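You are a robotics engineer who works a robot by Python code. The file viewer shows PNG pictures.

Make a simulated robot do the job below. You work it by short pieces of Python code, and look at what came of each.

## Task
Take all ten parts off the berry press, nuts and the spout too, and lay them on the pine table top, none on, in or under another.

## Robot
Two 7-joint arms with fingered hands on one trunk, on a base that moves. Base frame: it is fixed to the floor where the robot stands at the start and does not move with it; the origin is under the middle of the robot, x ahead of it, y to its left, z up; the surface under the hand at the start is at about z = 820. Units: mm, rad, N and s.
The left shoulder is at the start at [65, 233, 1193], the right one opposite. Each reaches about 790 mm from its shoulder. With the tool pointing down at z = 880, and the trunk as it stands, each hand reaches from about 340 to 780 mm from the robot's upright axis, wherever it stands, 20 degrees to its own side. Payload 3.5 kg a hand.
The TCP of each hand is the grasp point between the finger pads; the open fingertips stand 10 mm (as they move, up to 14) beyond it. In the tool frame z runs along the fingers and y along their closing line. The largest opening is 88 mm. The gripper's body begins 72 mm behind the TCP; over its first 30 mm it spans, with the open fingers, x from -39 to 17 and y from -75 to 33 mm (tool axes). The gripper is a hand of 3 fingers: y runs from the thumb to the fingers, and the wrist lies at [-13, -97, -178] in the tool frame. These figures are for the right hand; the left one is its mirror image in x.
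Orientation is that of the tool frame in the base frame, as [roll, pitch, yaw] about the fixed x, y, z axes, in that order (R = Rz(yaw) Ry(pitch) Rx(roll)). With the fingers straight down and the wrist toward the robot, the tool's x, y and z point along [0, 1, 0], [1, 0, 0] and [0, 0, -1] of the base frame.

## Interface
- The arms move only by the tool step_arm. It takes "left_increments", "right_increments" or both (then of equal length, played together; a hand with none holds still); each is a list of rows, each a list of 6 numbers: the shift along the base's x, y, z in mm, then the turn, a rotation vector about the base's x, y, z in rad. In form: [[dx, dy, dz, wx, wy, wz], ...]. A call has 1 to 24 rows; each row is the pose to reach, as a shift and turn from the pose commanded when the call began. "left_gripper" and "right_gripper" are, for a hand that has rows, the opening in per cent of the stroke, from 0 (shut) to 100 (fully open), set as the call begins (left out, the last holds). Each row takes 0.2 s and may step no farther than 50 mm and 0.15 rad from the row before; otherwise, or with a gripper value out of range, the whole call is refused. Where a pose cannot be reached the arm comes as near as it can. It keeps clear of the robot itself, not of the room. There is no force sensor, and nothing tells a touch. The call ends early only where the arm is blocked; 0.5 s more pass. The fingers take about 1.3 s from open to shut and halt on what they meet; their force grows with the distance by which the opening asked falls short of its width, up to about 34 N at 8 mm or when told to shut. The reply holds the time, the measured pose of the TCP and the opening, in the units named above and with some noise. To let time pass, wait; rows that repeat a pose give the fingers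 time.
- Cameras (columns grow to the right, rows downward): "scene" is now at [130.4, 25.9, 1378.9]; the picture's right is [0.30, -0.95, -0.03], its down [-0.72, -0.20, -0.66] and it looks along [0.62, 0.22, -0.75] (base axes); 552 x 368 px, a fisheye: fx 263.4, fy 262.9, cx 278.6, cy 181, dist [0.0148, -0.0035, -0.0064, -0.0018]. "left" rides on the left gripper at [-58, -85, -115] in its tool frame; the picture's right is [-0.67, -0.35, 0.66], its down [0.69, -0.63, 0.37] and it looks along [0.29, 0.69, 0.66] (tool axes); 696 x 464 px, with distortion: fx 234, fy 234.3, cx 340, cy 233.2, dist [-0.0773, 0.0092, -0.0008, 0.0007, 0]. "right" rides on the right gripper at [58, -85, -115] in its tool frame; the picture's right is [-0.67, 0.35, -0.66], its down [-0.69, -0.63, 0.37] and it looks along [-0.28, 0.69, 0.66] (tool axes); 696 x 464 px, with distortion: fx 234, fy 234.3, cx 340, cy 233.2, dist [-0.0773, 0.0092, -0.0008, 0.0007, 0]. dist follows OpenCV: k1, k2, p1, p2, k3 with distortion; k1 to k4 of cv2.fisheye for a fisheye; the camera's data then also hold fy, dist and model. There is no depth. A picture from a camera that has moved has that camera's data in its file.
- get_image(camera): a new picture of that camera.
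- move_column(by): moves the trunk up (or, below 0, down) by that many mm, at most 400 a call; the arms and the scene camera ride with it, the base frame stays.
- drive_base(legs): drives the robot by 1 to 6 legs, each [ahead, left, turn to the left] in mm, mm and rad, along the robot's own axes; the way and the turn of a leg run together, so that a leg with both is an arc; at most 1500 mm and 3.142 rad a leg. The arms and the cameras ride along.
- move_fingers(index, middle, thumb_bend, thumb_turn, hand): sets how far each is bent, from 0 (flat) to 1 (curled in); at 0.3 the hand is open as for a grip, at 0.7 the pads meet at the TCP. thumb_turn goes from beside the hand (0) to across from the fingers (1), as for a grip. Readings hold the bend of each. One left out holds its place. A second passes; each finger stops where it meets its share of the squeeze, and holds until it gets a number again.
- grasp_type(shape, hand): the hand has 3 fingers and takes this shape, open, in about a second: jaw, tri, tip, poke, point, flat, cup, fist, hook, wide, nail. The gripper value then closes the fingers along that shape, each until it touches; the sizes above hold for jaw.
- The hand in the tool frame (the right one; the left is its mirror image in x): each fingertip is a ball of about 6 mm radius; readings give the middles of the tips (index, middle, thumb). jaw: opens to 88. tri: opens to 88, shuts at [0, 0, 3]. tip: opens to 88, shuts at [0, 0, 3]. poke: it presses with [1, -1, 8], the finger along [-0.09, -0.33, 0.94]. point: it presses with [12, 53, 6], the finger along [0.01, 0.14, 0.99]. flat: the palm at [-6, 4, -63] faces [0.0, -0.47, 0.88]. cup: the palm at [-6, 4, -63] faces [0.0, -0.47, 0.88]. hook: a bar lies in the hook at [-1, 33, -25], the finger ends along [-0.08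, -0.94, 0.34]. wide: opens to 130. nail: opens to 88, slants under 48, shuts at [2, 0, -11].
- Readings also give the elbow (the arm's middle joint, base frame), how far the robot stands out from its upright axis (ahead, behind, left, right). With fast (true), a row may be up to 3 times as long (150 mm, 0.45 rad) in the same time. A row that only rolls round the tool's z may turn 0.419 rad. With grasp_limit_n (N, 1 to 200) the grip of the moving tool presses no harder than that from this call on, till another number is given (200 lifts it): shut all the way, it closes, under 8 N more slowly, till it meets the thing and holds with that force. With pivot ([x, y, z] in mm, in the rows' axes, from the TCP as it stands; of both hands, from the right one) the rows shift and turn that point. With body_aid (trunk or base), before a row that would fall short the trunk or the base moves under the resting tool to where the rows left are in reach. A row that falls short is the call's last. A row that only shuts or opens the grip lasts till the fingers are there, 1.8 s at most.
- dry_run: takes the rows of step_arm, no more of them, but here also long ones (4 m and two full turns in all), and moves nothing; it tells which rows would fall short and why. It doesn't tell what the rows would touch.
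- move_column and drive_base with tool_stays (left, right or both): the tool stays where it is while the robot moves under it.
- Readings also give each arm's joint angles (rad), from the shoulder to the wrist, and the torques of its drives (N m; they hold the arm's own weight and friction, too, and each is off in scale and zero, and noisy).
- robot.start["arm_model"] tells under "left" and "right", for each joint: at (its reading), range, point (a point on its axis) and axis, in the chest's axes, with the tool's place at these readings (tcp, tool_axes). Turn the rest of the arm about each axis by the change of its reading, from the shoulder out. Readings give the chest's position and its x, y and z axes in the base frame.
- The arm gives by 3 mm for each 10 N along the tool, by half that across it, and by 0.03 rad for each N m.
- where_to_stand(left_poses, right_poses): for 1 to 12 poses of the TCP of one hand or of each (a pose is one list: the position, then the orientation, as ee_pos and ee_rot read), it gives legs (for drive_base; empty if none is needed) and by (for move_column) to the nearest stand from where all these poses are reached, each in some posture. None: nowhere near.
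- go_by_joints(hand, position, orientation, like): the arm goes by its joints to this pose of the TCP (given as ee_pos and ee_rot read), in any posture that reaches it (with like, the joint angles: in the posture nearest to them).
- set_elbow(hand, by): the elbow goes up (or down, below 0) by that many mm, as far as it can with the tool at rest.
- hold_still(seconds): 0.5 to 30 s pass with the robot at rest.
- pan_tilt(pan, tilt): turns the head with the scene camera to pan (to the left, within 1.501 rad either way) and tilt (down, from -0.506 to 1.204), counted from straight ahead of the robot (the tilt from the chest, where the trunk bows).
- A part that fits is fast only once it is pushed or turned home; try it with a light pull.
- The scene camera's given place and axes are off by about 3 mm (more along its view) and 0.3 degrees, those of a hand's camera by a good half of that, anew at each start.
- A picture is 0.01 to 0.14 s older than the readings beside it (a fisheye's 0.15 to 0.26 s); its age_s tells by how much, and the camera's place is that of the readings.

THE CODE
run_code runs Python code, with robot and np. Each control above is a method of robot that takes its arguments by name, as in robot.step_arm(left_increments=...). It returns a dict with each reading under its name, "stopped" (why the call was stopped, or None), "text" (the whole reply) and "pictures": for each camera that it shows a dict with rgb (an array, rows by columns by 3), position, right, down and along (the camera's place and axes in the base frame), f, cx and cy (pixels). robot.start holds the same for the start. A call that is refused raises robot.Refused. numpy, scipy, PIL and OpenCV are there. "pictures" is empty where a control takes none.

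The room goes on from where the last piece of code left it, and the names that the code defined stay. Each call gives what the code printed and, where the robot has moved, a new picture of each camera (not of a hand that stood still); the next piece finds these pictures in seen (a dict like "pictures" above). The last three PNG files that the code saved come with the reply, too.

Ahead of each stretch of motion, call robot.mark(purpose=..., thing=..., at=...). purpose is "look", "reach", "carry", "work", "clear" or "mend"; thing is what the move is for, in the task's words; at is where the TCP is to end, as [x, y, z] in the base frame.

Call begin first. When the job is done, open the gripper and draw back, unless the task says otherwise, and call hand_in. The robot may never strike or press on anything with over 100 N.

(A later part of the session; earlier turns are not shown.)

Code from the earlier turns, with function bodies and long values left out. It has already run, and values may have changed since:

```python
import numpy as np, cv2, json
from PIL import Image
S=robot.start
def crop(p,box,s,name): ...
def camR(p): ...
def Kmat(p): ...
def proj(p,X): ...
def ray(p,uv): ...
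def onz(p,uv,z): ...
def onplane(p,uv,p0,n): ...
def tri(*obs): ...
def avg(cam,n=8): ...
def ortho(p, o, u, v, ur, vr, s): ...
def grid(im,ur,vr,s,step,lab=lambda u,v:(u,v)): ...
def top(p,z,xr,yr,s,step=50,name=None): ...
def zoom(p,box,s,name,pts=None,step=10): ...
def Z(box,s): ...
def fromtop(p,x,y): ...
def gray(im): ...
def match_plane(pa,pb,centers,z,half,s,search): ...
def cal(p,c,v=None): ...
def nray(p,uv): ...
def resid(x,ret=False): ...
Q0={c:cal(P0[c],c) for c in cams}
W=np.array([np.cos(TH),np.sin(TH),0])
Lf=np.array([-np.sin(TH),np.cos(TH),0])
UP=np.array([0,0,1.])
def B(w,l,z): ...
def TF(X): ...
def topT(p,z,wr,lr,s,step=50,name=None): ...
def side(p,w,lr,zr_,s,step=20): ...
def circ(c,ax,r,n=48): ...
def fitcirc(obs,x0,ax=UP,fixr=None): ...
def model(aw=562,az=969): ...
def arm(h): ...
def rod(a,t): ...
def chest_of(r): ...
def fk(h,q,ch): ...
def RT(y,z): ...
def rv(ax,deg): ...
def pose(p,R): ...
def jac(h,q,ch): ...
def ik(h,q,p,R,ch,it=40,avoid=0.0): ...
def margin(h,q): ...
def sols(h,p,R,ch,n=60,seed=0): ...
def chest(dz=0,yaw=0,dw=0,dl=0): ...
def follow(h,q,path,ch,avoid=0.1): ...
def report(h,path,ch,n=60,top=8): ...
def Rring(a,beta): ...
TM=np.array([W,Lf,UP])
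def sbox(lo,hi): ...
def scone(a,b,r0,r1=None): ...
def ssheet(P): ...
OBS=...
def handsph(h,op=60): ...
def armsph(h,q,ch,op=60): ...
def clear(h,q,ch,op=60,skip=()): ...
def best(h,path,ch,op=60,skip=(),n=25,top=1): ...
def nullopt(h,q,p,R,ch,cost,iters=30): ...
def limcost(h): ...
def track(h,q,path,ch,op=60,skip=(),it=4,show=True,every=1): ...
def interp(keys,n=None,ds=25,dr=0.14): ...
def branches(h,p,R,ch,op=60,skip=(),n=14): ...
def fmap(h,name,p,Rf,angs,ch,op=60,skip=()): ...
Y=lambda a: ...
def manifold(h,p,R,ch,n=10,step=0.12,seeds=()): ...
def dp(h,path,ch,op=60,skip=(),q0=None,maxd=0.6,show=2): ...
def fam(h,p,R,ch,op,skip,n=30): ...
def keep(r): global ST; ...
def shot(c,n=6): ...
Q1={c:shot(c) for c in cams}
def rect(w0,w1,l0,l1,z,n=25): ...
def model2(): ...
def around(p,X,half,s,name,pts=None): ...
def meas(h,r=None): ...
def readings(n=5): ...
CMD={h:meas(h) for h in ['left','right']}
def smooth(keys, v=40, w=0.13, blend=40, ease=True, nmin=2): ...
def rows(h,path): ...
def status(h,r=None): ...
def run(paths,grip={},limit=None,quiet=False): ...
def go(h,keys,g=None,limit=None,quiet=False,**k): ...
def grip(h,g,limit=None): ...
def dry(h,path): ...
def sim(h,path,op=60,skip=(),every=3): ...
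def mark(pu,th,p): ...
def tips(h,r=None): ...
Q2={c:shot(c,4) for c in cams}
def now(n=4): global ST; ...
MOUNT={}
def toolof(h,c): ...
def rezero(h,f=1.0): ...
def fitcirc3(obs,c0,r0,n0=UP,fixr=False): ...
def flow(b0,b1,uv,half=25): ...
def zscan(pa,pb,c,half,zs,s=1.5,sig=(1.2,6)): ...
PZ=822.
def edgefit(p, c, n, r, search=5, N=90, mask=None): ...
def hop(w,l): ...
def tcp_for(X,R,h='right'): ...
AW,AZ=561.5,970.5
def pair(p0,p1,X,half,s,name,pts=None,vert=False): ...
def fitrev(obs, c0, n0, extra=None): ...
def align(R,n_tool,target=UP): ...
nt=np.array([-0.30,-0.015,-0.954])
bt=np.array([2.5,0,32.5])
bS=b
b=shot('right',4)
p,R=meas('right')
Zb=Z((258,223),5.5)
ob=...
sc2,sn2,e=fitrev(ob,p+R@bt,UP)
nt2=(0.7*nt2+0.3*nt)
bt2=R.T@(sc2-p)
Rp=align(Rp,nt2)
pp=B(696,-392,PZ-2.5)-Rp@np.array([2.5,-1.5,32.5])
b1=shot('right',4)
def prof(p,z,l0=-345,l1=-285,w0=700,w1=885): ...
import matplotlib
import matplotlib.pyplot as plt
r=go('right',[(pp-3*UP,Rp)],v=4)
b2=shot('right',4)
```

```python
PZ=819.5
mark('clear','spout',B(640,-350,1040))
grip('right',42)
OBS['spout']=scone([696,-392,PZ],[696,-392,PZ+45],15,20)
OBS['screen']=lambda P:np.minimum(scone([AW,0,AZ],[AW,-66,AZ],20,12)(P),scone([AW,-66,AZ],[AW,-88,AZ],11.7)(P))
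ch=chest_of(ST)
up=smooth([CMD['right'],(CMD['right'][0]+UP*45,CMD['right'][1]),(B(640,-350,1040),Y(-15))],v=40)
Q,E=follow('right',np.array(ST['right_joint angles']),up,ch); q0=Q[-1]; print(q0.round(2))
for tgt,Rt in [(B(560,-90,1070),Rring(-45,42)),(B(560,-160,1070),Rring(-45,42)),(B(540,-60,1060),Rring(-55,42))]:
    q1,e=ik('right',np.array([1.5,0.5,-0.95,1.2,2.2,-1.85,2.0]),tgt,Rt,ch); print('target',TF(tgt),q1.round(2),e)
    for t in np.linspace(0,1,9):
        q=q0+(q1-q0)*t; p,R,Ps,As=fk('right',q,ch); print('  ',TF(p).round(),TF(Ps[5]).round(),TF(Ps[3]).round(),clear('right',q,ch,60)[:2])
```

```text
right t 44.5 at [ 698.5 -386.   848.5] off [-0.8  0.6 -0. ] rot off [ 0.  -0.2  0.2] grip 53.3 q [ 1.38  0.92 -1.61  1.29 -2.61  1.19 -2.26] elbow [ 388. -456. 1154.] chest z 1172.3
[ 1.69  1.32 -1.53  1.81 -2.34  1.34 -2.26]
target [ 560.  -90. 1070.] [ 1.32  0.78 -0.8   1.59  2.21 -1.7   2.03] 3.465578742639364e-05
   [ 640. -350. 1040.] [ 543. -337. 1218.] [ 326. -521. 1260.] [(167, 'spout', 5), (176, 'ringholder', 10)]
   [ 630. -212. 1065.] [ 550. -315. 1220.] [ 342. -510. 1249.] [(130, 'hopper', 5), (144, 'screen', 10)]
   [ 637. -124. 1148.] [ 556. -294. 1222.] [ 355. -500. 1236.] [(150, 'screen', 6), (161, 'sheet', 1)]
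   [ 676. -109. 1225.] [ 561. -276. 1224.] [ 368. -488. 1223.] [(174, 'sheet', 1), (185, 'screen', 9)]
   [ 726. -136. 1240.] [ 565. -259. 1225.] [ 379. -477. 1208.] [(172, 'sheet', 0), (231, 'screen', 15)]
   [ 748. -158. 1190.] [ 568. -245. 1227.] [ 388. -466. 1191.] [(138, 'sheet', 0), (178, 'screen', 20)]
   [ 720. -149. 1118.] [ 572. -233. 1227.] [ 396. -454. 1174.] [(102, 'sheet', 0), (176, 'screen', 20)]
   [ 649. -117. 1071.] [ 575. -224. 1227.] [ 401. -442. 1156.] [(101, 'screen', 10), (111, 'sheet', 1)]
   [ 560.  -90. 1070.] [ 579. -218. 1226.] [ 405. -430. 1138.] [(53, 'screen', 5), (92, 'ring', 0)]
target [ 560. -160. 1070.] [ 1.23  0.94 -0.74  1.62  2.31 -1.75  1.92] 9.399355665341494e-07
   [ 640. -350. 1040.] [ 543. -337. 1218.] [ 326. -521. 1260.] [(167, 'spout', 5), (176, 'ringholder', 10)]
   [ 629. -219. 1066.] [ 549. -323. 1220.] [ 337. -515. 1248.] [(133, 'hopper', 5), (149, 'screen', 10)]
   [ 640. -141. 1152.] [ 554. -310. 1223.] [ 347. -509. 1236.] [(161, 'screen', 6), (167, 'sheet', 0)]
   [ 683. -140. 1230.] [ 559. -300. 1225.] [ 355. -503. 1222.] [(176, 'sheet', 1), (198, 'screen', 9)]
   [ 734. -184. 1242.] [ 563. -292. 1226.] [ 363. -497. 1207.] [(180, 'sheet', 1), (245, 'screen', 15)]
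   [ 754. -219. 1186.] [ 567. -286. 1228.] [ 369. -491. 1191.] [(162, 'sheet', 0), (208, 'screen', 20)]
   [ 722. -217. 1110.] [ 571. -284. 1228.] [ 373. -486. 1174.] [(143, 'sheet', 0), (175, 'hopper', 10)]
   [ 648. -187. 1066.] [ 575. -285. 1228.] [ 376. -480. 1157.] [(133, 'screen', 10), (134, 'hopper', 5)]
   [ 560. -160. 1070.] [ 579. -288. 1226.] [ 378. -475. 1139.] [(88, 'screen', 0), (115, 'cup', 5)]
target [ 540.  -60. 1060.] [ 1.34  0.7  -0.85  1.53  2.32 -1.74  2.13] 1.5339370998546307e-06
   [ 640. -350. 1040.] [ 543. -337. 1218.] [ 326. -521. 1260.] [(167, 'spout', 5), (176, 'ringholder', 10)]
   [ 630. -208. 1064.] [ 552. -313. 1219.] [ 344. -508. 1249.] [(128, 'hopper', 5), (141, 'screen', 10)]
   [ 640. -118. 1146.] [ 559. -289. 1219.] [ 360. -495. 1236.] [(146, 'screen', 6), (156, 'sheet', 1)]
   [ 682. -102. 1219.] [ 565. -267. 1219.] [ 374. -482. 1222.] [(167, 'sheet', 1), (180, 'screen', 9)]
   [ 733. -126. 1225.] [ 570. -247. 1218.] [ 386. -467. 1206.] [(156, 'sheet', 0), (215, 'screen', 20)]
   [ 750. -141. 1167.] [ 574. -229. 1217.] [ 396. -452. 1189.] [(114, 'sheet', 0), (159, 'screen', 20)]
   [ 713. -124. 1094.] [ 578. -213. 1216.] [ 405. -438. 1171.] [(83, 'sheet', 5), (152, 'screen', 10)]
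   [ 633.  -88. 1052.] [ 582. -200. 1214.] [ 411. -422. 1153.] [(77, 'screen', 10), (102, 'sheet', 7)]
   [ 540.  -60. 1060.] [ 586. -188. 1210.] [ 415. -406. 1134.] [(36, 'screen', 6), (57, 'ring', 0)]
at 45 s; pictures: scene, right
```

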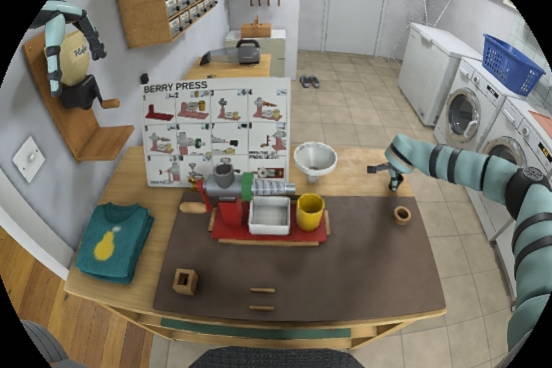

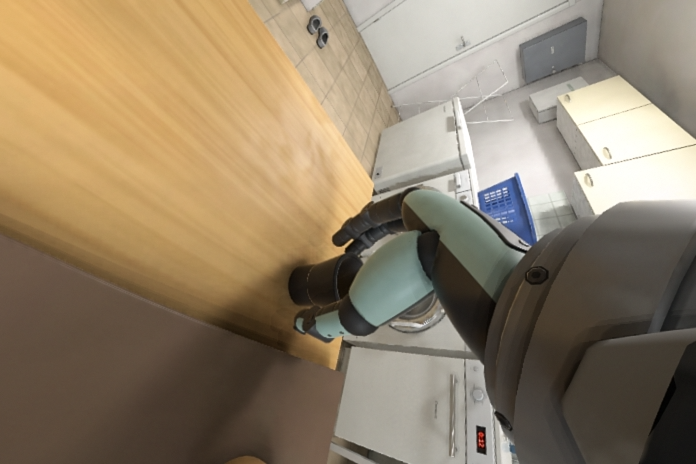

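```python
r=run({'right':up},{'right':58})
ch=chest_of(ST)
tgt,Rt=B(555,-110,1070),Rring(-50,42)
q1,e=ik('right',np.array([1.45,0.8,-0.95,1.55,2.25,-1.65,2.1]),tgt,Rt,ch); print(q1.round(2),e,TF(fk('right',q1,ch)[2][3]))
def byj(h,p,R,like):
    ps=pose(p,R); r=keep(robot.go_by_joints(hand=h,position=ps[:3],orientation=ps[3:],like=[float(x) for x in like])); CMD[h]=(p,R); status(h); return r
mark('reach','ring nut',B(AW,10,AZ))
try: r=byj('right',tgt,Rt,q1)
except robot.Refused as ex: print('refused',ex)
```

```text
right t 46.3 at [ 639.5 -349.8 1041. ] off [-0.5  0.2  1. ] rot off [ 0.  -0.1  0.1] grip 74.9 q [ 1.64  1.33 -1.46  1.82 -2.37  1.37 -2.29] elbow [ 326. -524. 1254.] chest z 1172.3
[ 1.36  0.86 -0.9   1.56  2.36 -1.67  1.97] 5.136973959890138e-05 [ 399.1 -445.  1157.7]
right t 51.0 at [ 554.8 -108.2 1069.3] off [-0.2  1.8 -0.7] rot off [0.  0.1 0.1] grip 74.9 q [ 1.38  0.88 -0.92  1.57  2.37 -1.65  1.96] elbow [ 397. -445. 1164.] chest z 1172.6
at 51 s; pictures: scene, right
```

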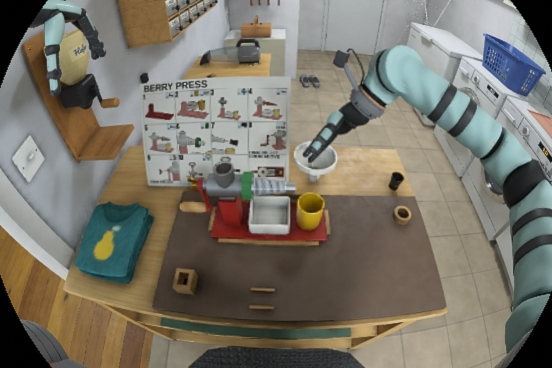

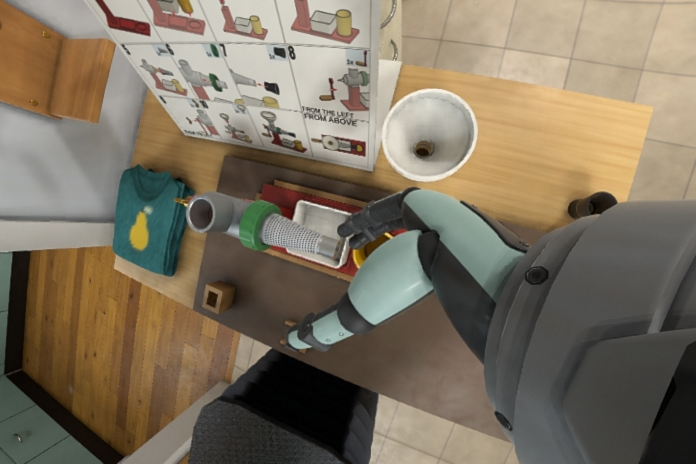

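```python
b=shot('right',5); a=shot('scene',4); c=shot('left',4)
def toolcam(h):
    q=dict(cal(S['pictures'][h],h,np.zeros(6))); q.pop('raw'); q['position']=MOUNT[h][0]; q['right'],q['down'],q['along']=MOUNT[h][1].T; return cal(q,h)
tc=toolcam('right')
def fingerview(p,h='right',x=0):
    q=dict(toolcam(h)); q['rgb']=p['rgb']; ur=(-90,90); vr=(-90,25)
    return grid(ortho(q,[x,0,0],[0,1,0],[0,0,1],ur,vr,3),ur,vr,3,20)
Image.fromarray(np.vstack([np.hstack([fingerview(b),fingerview(b2)]),np.hstack([fingerview(Q2['right']),fingerview(Q1['right'])])])).save('a.png')
PT=np.vstack([circ(B(AW,l,AZ),Lf,r_) for l,r_ in [(0,28),(19,28.5),(-88,11.7),(-66,12)]]+[circ(B(AW,56,1024),UP,18)])
Zb=around(b,B(AW,0,AZ),(95,55),6,'b.png',PT)
Zc=around(c,B(AW,20,AZ),(55,50),9,'c.png',PT)
```

```text
b.png box (170, 171, 360, 281) scale 6
c.png box (462, 161, 572, 261) scale 9
at 51 s; pictures: a.png, b.png, c.png
```

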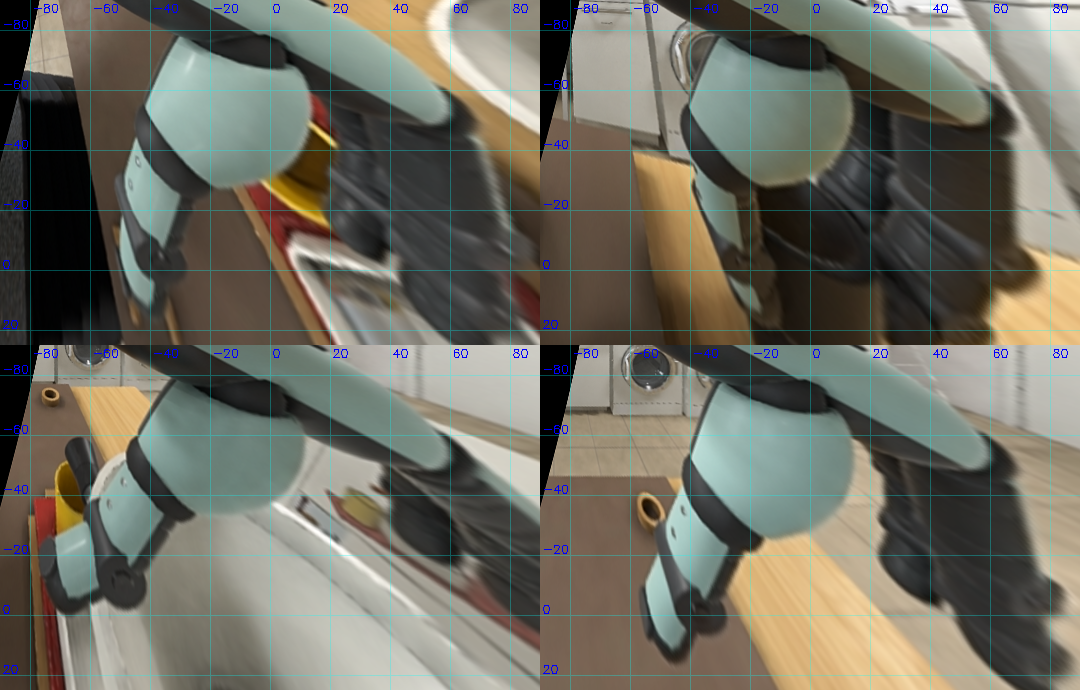

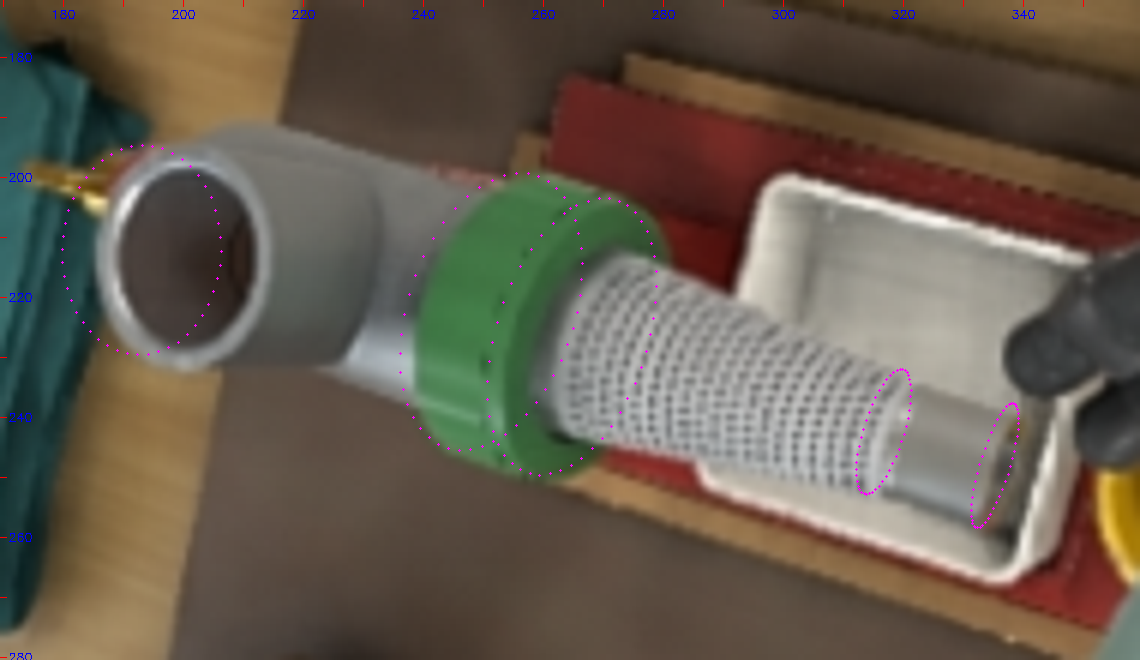

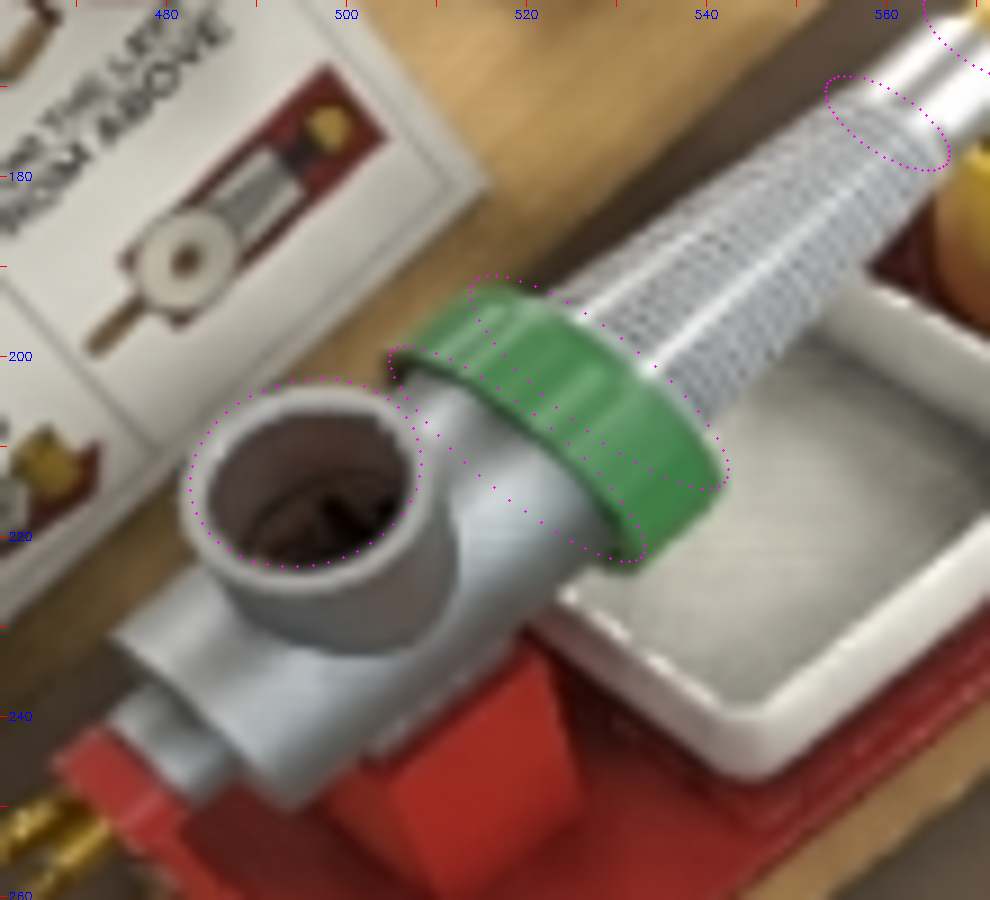

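```python
OBS['body']=lambda P:np.minimum(scone([AW,19,AZ],[AW,100,AZ],22)(P),scone([AW,56,AZ],[AW,56,1020],19)(P))
BE=42
def ringpose(a,l=8.5,back=0):
    R=Rring(a,BE); return tcp_for(B(AW,l,AZ),R)-back*R[:,2],R
rezero('right',0.6)
app=smooth([CMD['right'],ringpose(-60,8.5,60),ringpose(-60,8.5,0)],v=25,blend=36)
st=[ringpose(a) for a in np.linspace(-60,60,17)[1:]]
sim('right',app+st,75,('ring',),2); dry('right',app+st)
```

```text
[ 560. -102. 1062.] [ 1.38  0.84 -0.93  1.52  2.36 -1.65  1.95] m0.50  [ 403. -436. 1158.] [(41, 'screen', 5), (99, 'cup', 5)]
[ 578.  -72. 1033.] [ 1.39  0.69 -0.97  1.33  2.35 -1.67  1.91] m0.51  [ 419. -397. 1143.] [(23, 'screen', 5), (74, 'cup', 5)]
[ 596.  -41. 1003.] [ 1.41  0.53 -0.99  1.09  2.36 -1.7   1.84] m0.50  [ 429. -350. 1130.] [(30, 'screen', 5), (59, 'body', 0)]
[579.  -8. 981.] [ 1.38  0.46 -1.01  1.11  2.3  -1.64  1.87] m0.56  [ 429. -333. 1115.] [(20, 'screen', 5), (28, 'body', 0)]
[564.   7. 972.] [ 1.36  0.45 -1.01  1.17  2.25 -1.59  1.91] m0.61  [ 427. -331. 1107.] [(16, 'body', 0), (16, 'column', 0)]
[564.   7. 973.] [ 1.32  0.53 -1.02  1.42  1.95 -1.41  1.93] m0.91  [ 422. -358. 1104.] [(16, 'body', 0), (16, 'screen', 11)]
[563.   7. 974.] [ 1.28  0.59 -1.03  1.63  1.62 -1.28  1.99] m0.89  [ 416. -378. 1099.] [(16, 'body', 0), (16, 'screen', 11)]
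[562.   7. 974.] [ 1.23  0.62 -1.05  1.8   1.26 -1.21  2.08] m0.72  [ 408. -391. 1087.] [(16, 'body', 0), (16, 'screen', 11)]
[562.   7. 974.] [ 1.14  0.62 -1.06  1.92  0.89 -1.2   2.15] m0.59  [ 396. -398. 1064.] [(16, 'body', 0), (16, 'screen', 11)]
[561.   7. 974.] [ 1.04  0.6  -1.07  2.    0.51 -1.19  2.16] m0.52  [ 379. -401. 1034.] [(16, 'body', 0), (16, 'screen', 11)]
[560.   7. 974.] [ 0.93  0.57 -1.1   2.01  0.1  -1.12  2.16] m0.50  [ 360. -402. 1004.] [(16, 'body', 0), (16, 'screen', 11)]
[559.   7. 973.] [ 0.84  0.54 -1.14  1.97 -0.34 -1.01  2.2 ] m0.54  [ 339. -401.  980.] [(16, 'body', 0), (16, 'screen', 11)]
[558.   7. 972.] [ 0.76  0.51 -1.16  1.87 -0.83 -0.92  2.34] m0.64  [ 322. -396.  961.] [(16, 'body', 0), (16, 'screen', 11)]
least (16, 'body', 0)
every row is in reach
right
at 51 s; pictures: scene
```

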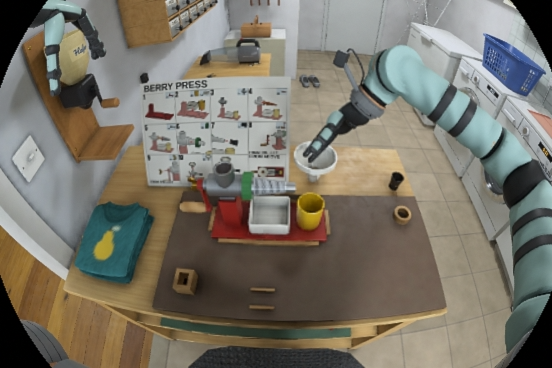

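```python
r=run({'right':app}); print([TF(t) for t in tips('right')])
b=shot('right',4); a=shot('scene',4); c=shot('left',4)
def ringmodel(dl=0): return np.vstack([circ(B(AW,l+dl,AZ),Lf,r_) for l,r_ in [(0,28),(18,28.5)]]+[circ(B(AW,l,AZ),Lf,r_) for l,r_ in [(-88,11.7),(-66,12)]])
PT=np.vstack([ringmodel(),tips('right')])
Zb=around(b,B(AW,0,AZ),(85,70),6,'b.png',PT)
Zc=around(c,B(AW,10,AZ),(45,45),9,'c.png',PT)
Za=around(a,B(AW,10,AZ),(45,40),9,'a.png',PT)
```

```text
right t 53.8 at [564.8   6.1 972.1] off [ 0.3 -1.3 -0.1] rot off [0.2 0.2 0.3] grip 74.9 q [ 1.37  0.47 -1.04  1.18  2.28 -1.57  1.9 ] elbow [ 427. -336. 1113.] chest z 1171.9
[array([588.6,  12.1, 934.7]), array([578.7,   2.5, 930.1]), array([ 541.7,    7.2, 1009.5])]
b.png box (250, 214, 420, 354) scale 6
c.png box (477, 162, 567, 252) scale 9
a.png box (202, 145, 292, 225) scale 9
at 54 s; pictures: scene, right, b.png, c.png, a.png
```

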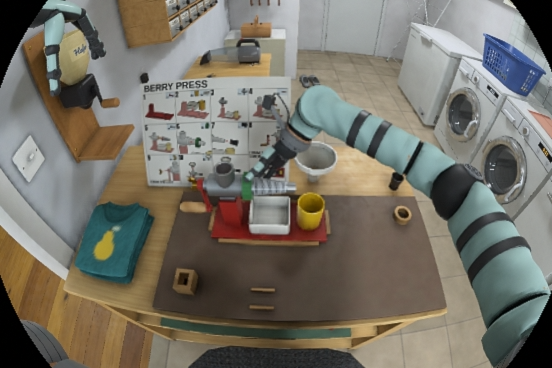

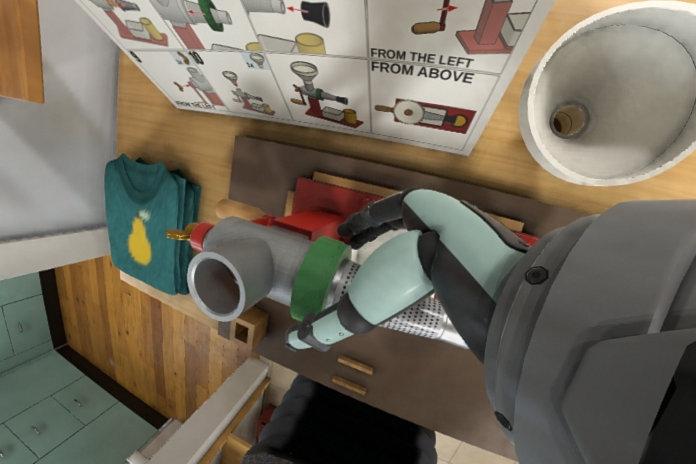

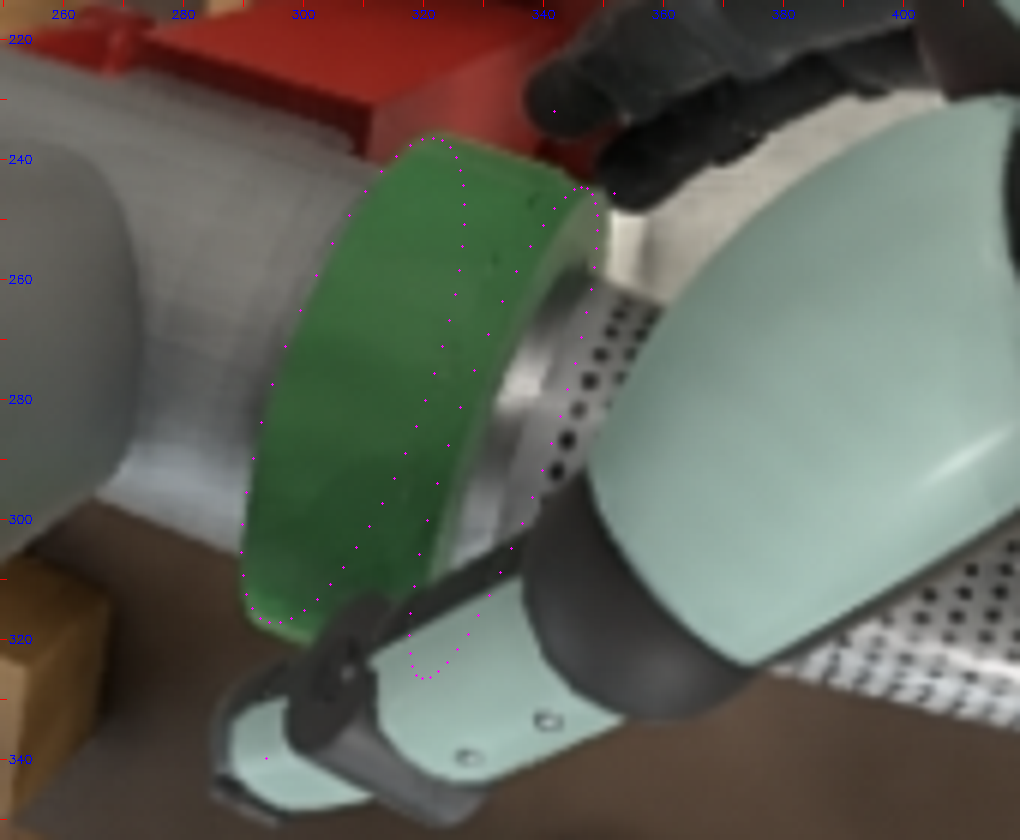

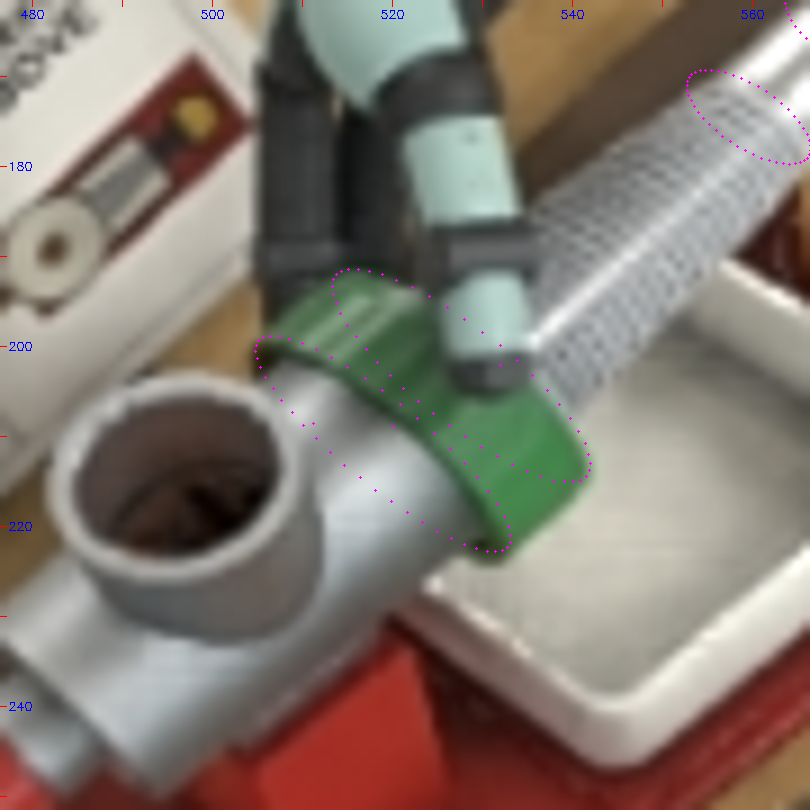

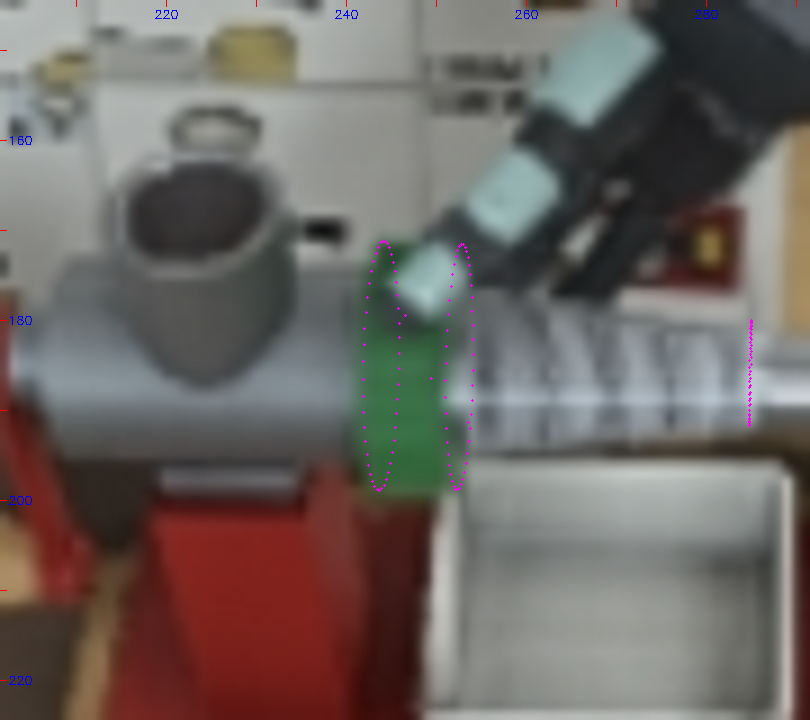

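```python
r=grip('right',0,limit=24); print(r['right_fingertips'],[TF(t) for t in tips('right')],r['right_joint torques'])
b0=shot('right',4); c0=shot('left',4); a0=shot('scene',4)
mark('work','ring nut',ringpose(60)[0])
r=run({'right':[ringpose(a) for a in (-56,-50,-43,-36,-30)]}); print(r['right_fingertips'],[TF(t) for t in tips('right')],r['right_joint torques'])
b=shot('right',4); c=shot('left',4); a=shot('scene',4)
def enh(p,box,s,gain=2.0):
    im=zoom(p,box,s,None).astype(float); m=cv2.GaussianBlur(im,(0,0),6*s); return np.clip(m+(im-m)*gain+20,0,255).astype(np.uint8)
Image.fromarray(np.hstack([enh(x,(275,220,375,350),5.5) for x in (b0,b)])).save('b.png')
pair(c0,c,B(AW,20,AZ),(45,45),6,'c.png',ringmodel()); pair(a0,a,B(560,-20,950),(80,45),6,'a.png',model2(),True)
```

```text
right t 55.3 at [564.5   5.7 972.3] off [ 0.  -1.7  0.1] rot off [0.2 0.3 0.3] grip 51.9 q [ 1.37  0.47 -1.04  1.19  2.28 -1.57  1.9 ] elbow [ 427. -336. 1113.] chest z 1172.0
[[5.0, 30.3, 4.3], [-9.4, 31.5, 3.8], [0.6, -34.6, 2.2]] [array([579.6,  12.5, 946.1]), array([572.2,   1.4, 940.4]), array([ 546.3,    7.5, 1001.7])] [15.22, 2.87, 5.58, 1.37, 0.18, 0.03, -0.16]
right t 56.8 at [564.4   5.3 977.4] off [ 1.2 -2.1  3.9] rot off [0.2 0.1 0. ] grip 47.6 q [ 1.29  0.61 -1.04  1.64  1.64 -1.26  1.99] elbow [ 414. -384. 1106.] chest z 1174.1
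[[5.3, 28.3, 4.3], [-10.5, 29.3, 3.0], [0.6, -34.6, 2.2]] [array([589. ,  12.2, 963.5]), array([ 5.851e+02, -3.000e-01,  9.547e+02]), array([533.9,   7.2, 993.7])] [10.8, 2.17, 3.74, 1.7, 0.08, -0.42, -0.26]
at 57 s; pictures: scene, right, b.png, c.png, a.png
```

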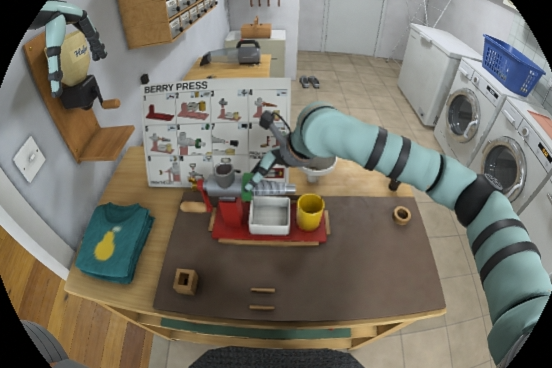

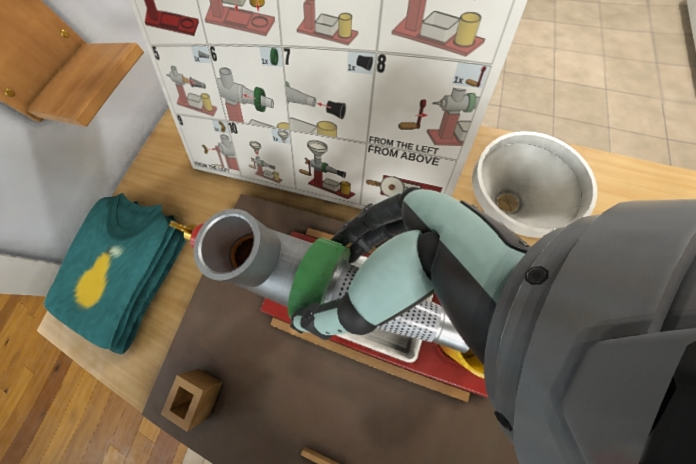

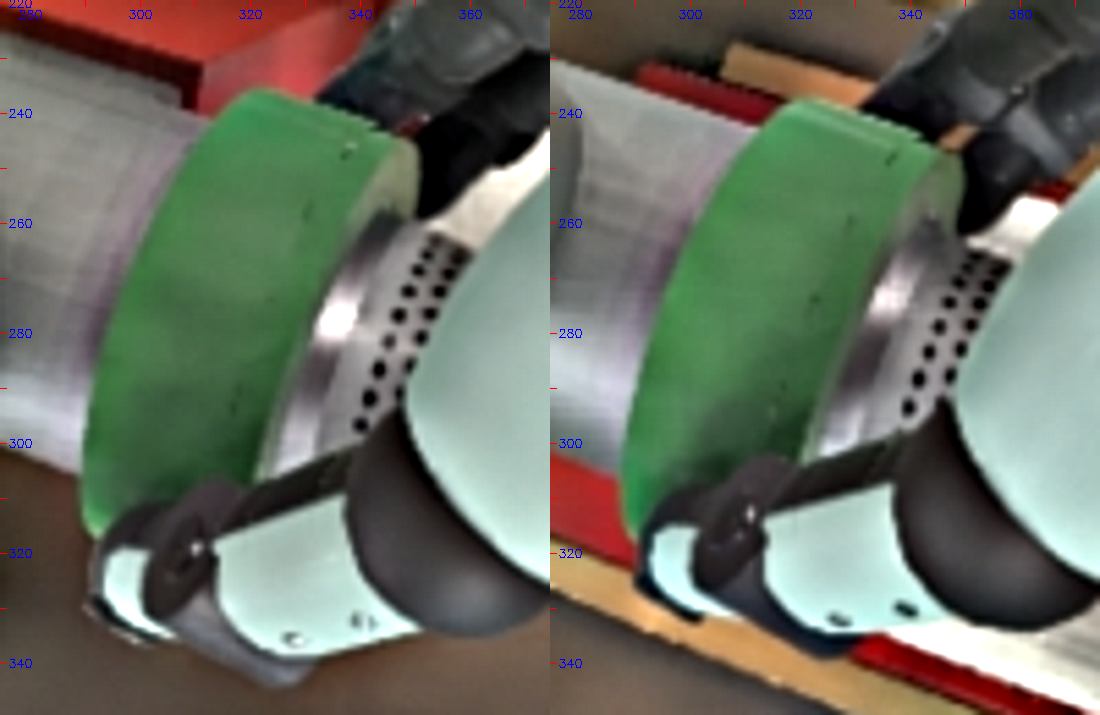

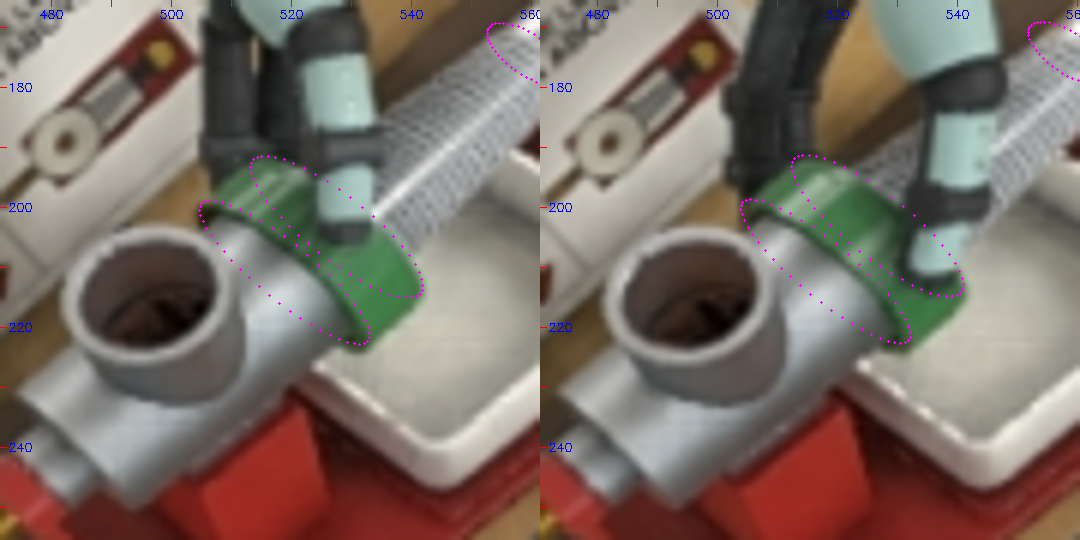

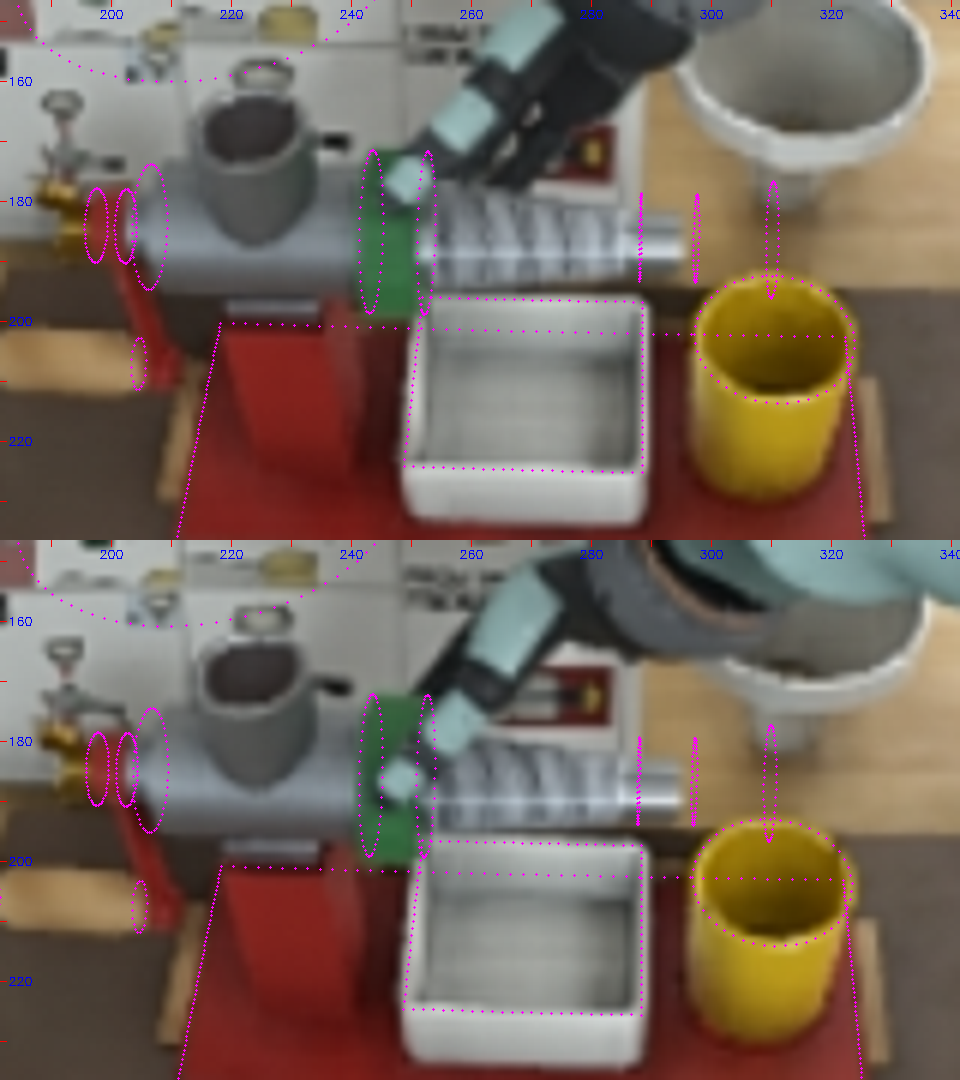

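```python
def unroll(p,r,l0,l1,a0,a1,s=8,aw=None,az=None):
    A,Lg=np.meshgrid(np.radians(np.arange(a0,a1,np.degrees(1/s/r))),np.arange(l1,l0,-1/s))
    X=B(aw or AW,0,az or AZ)+Lg.reshape(-1,1)*Lf+r*(np.cos(A).reshape(-1,1)*UP-np.sin(A).reshape(-1,1)*W)
    m=proj(p,X).reshape(A.shape+(2,)).astype(np.float32); im=cv2.remap(p['rgb'],m[...,0],m[...,1],cv2.INTER_CUBIC).astype(float)
    mm=cv2.GaussianBlur(im,(0,0),25); im=np.clip(mm+(im-mm)*2.2+25,0,255).astype(np.uint8)
    for t in range(int(np.ceil(a0/10)*10),int(a1),10):
        x=int(np.radians(t-a0)*r*s); cv2.line(im,(x,0),(x,8),(255,0,0),1); cv2.putText(im,str(t),(x-10,20),0,0.4,(255,255,0),1)
    return im
Image.fromarray(np.vstack([unroll(x,28.5,-6,24,-110,90,9) for x in (b0,b)])).save('a.png')
pair(b0,b,B(AW,0,AZ),(60,60),4.5,'b.png',ringmodel(-1))
print(TF(toolof('right',b)[0]),TF(meas('right')[0]))
```

```text
[566.    4.5 976.3] [564.4   5.3 977.4]
at 57 s; pictures: a.png, b.png
```

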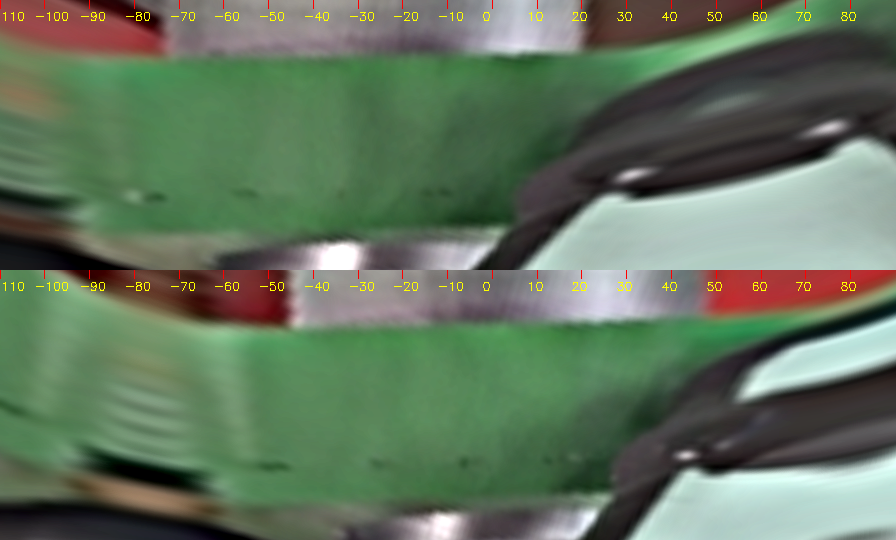

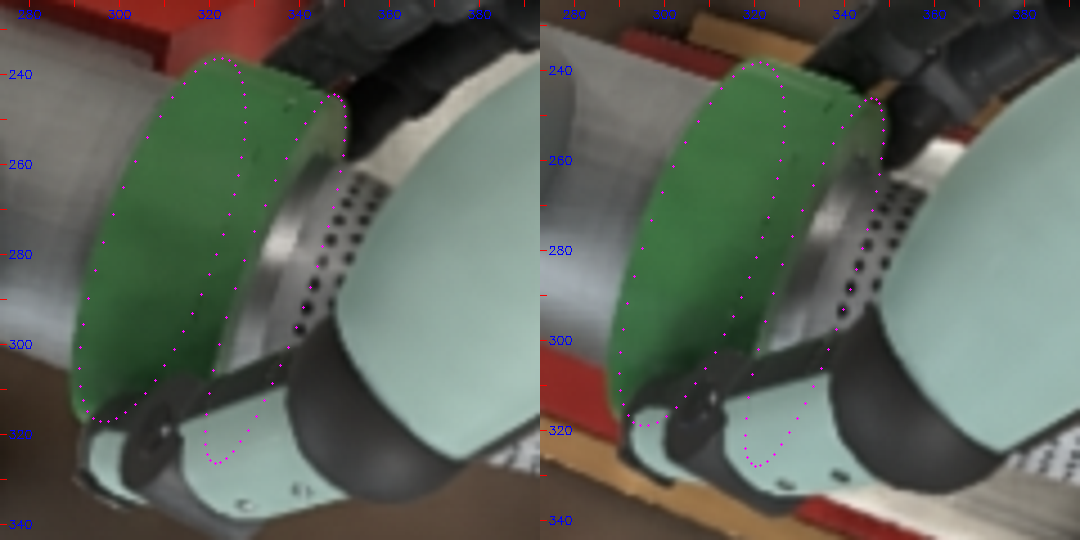

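```python
def arc(a0,a1,f,step=7.8):
    n=int(np.ceil(abs(a1-a0)/step+0.9)); wt=np.ones(n); wt[0]=0.6; wt[-1]=0.5; return [f(a0+(a1-a0)*t) for t in np.cumsum(wt)/wt.sum()]
r=run({'right':arc(-30,60,ringpose)}); print(r['right_fingertips'],[TF(t) for t in tips('right')],r['right_joint torques'])
b1=shot('right',4); c1=shot('left',4); a1=shot('scene',4)
Image.fromarray(np.vstack([unroll(b,28.5,-8,24,-70,50,9),unroll(b1,28.5,-8,24,20,140,9)])).save('a.png')
pair(b,b1,B(AW,0,AZ),(60,60),4.5,'b.png',ringmodel(-1))
pair(c0,c1,B(AW,10,AZ),(35,35),8,'c.png',ringmodel())
```

```text
right t 59.9 at [552.7   4.8 977. ] off [-5.8 -2.6  4.8] rot off [0.3 0.1 0.4] grip 44.1 q [ 0.78  0.53 -1.18  1.89 -0.81 -0.95  2.37] elbow [ 327. -406.  968.] chest z 1173.4
[[5.3, 28.3, 4.3], [-8.8, 29.5, 2.6], [-0.3, -34.0, 1.4]] [array([ 566.6,   11.6, 1001.7]), array([5.743e+02, 1.000e-01, 9.986e+02]), array([536.8,   5.6, 947. ])] [6.49, 3.4, 4.61, -1.77, 0.94, -0.46, -0.38]
at 60 s; pictures: scene, right, a.png, b.png, c.png
```

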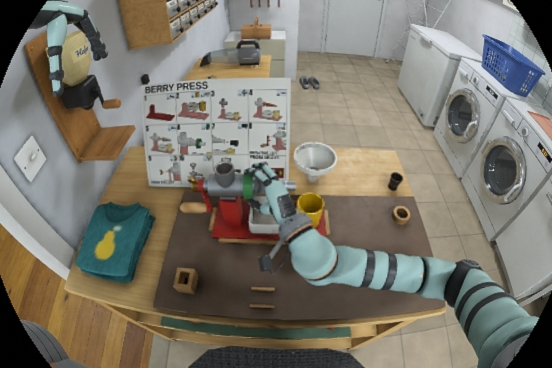

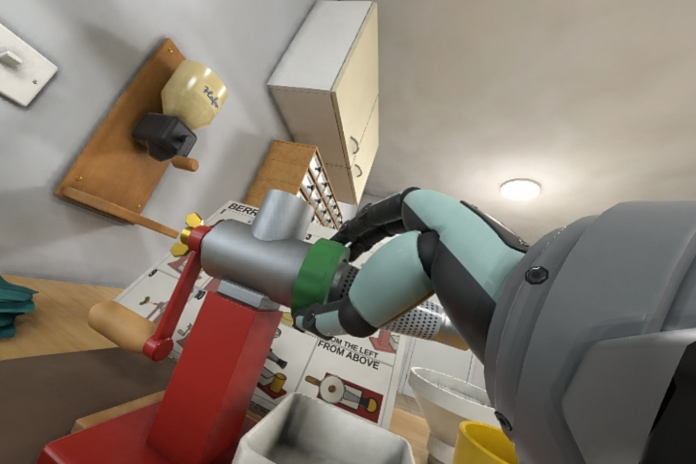

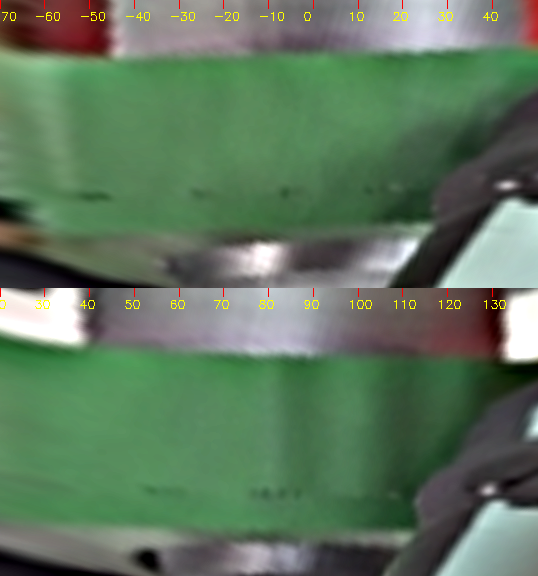

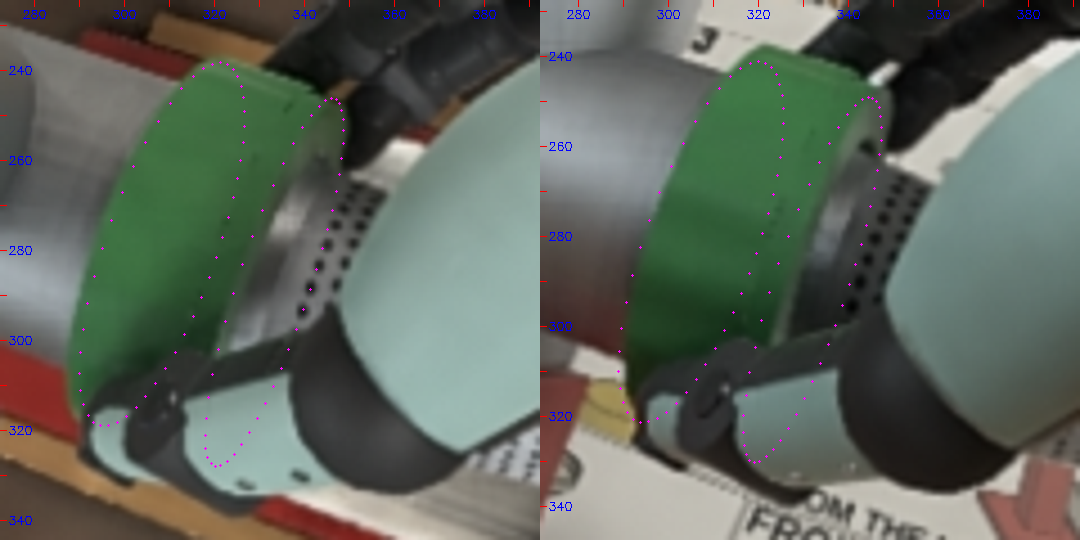

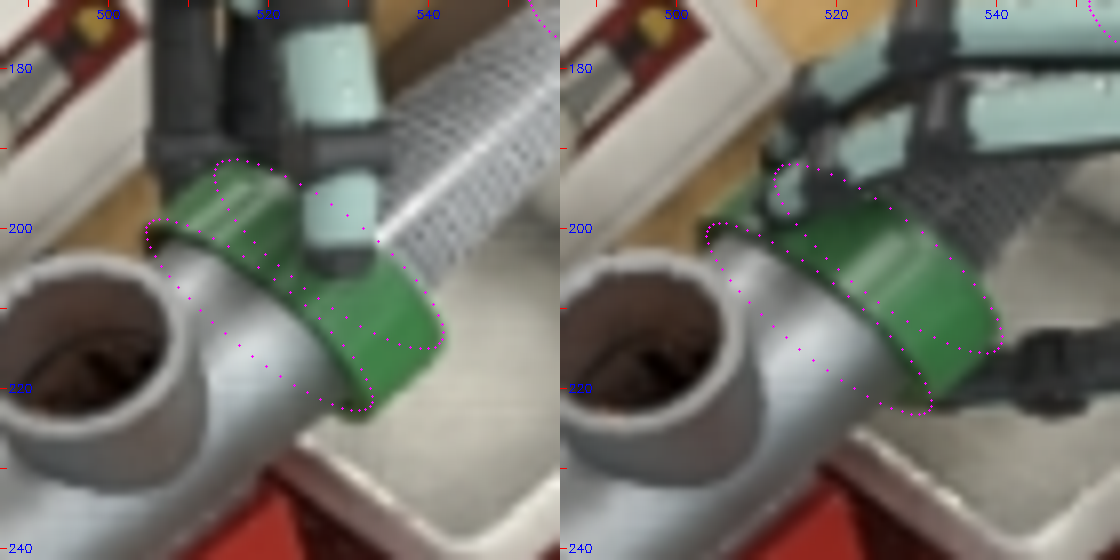

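```python
r=grip('right',58); print(r['right_fingertips'],[TF(t) for t in tips('right')],r['right_joint torques'])
b2=shot('right',4); c2=shot('left',4)
pair(b1,b2,B(AW,0,AZ),(60,60),4.5,'b.png',ringmodel(-1))
pair(c1,c2,B(AW,10,AZ),(35,35),8,'c.png',ringmodel())
around(b2,B(AW,70,AZ-30),(110,100),5,'a.png',model(AW,AZ))
```

```text
right t 61.3 at [559.1   5.7 973. ] off [ 0.6 -1.7  0.8] rot off [0.2 0.3 0.3] grip 79.0 q [ 0.78  0.53 -1.18  1.88 -0.81 -0.95  2.37] elbow [ 324. -401.  970.] chest z 1173.5
[[5.1, 39.2, 5.2], [-8.5, 42.9, 3.9], [0.3, -44.7, 3.3]] [array([ 579.2,   13. , 1006.7]), array([ 588.1,    2. , 1005.7]), array([538.5,   8.1, 933.3])] [9.6, 0.85, 5.26, 4.15, -0.34, -0.23, -0.1]
a.png box (118, 192, 338, 392) scale 5
at 61 s; pictures: scene, right, b.png, c.png, a.png
```

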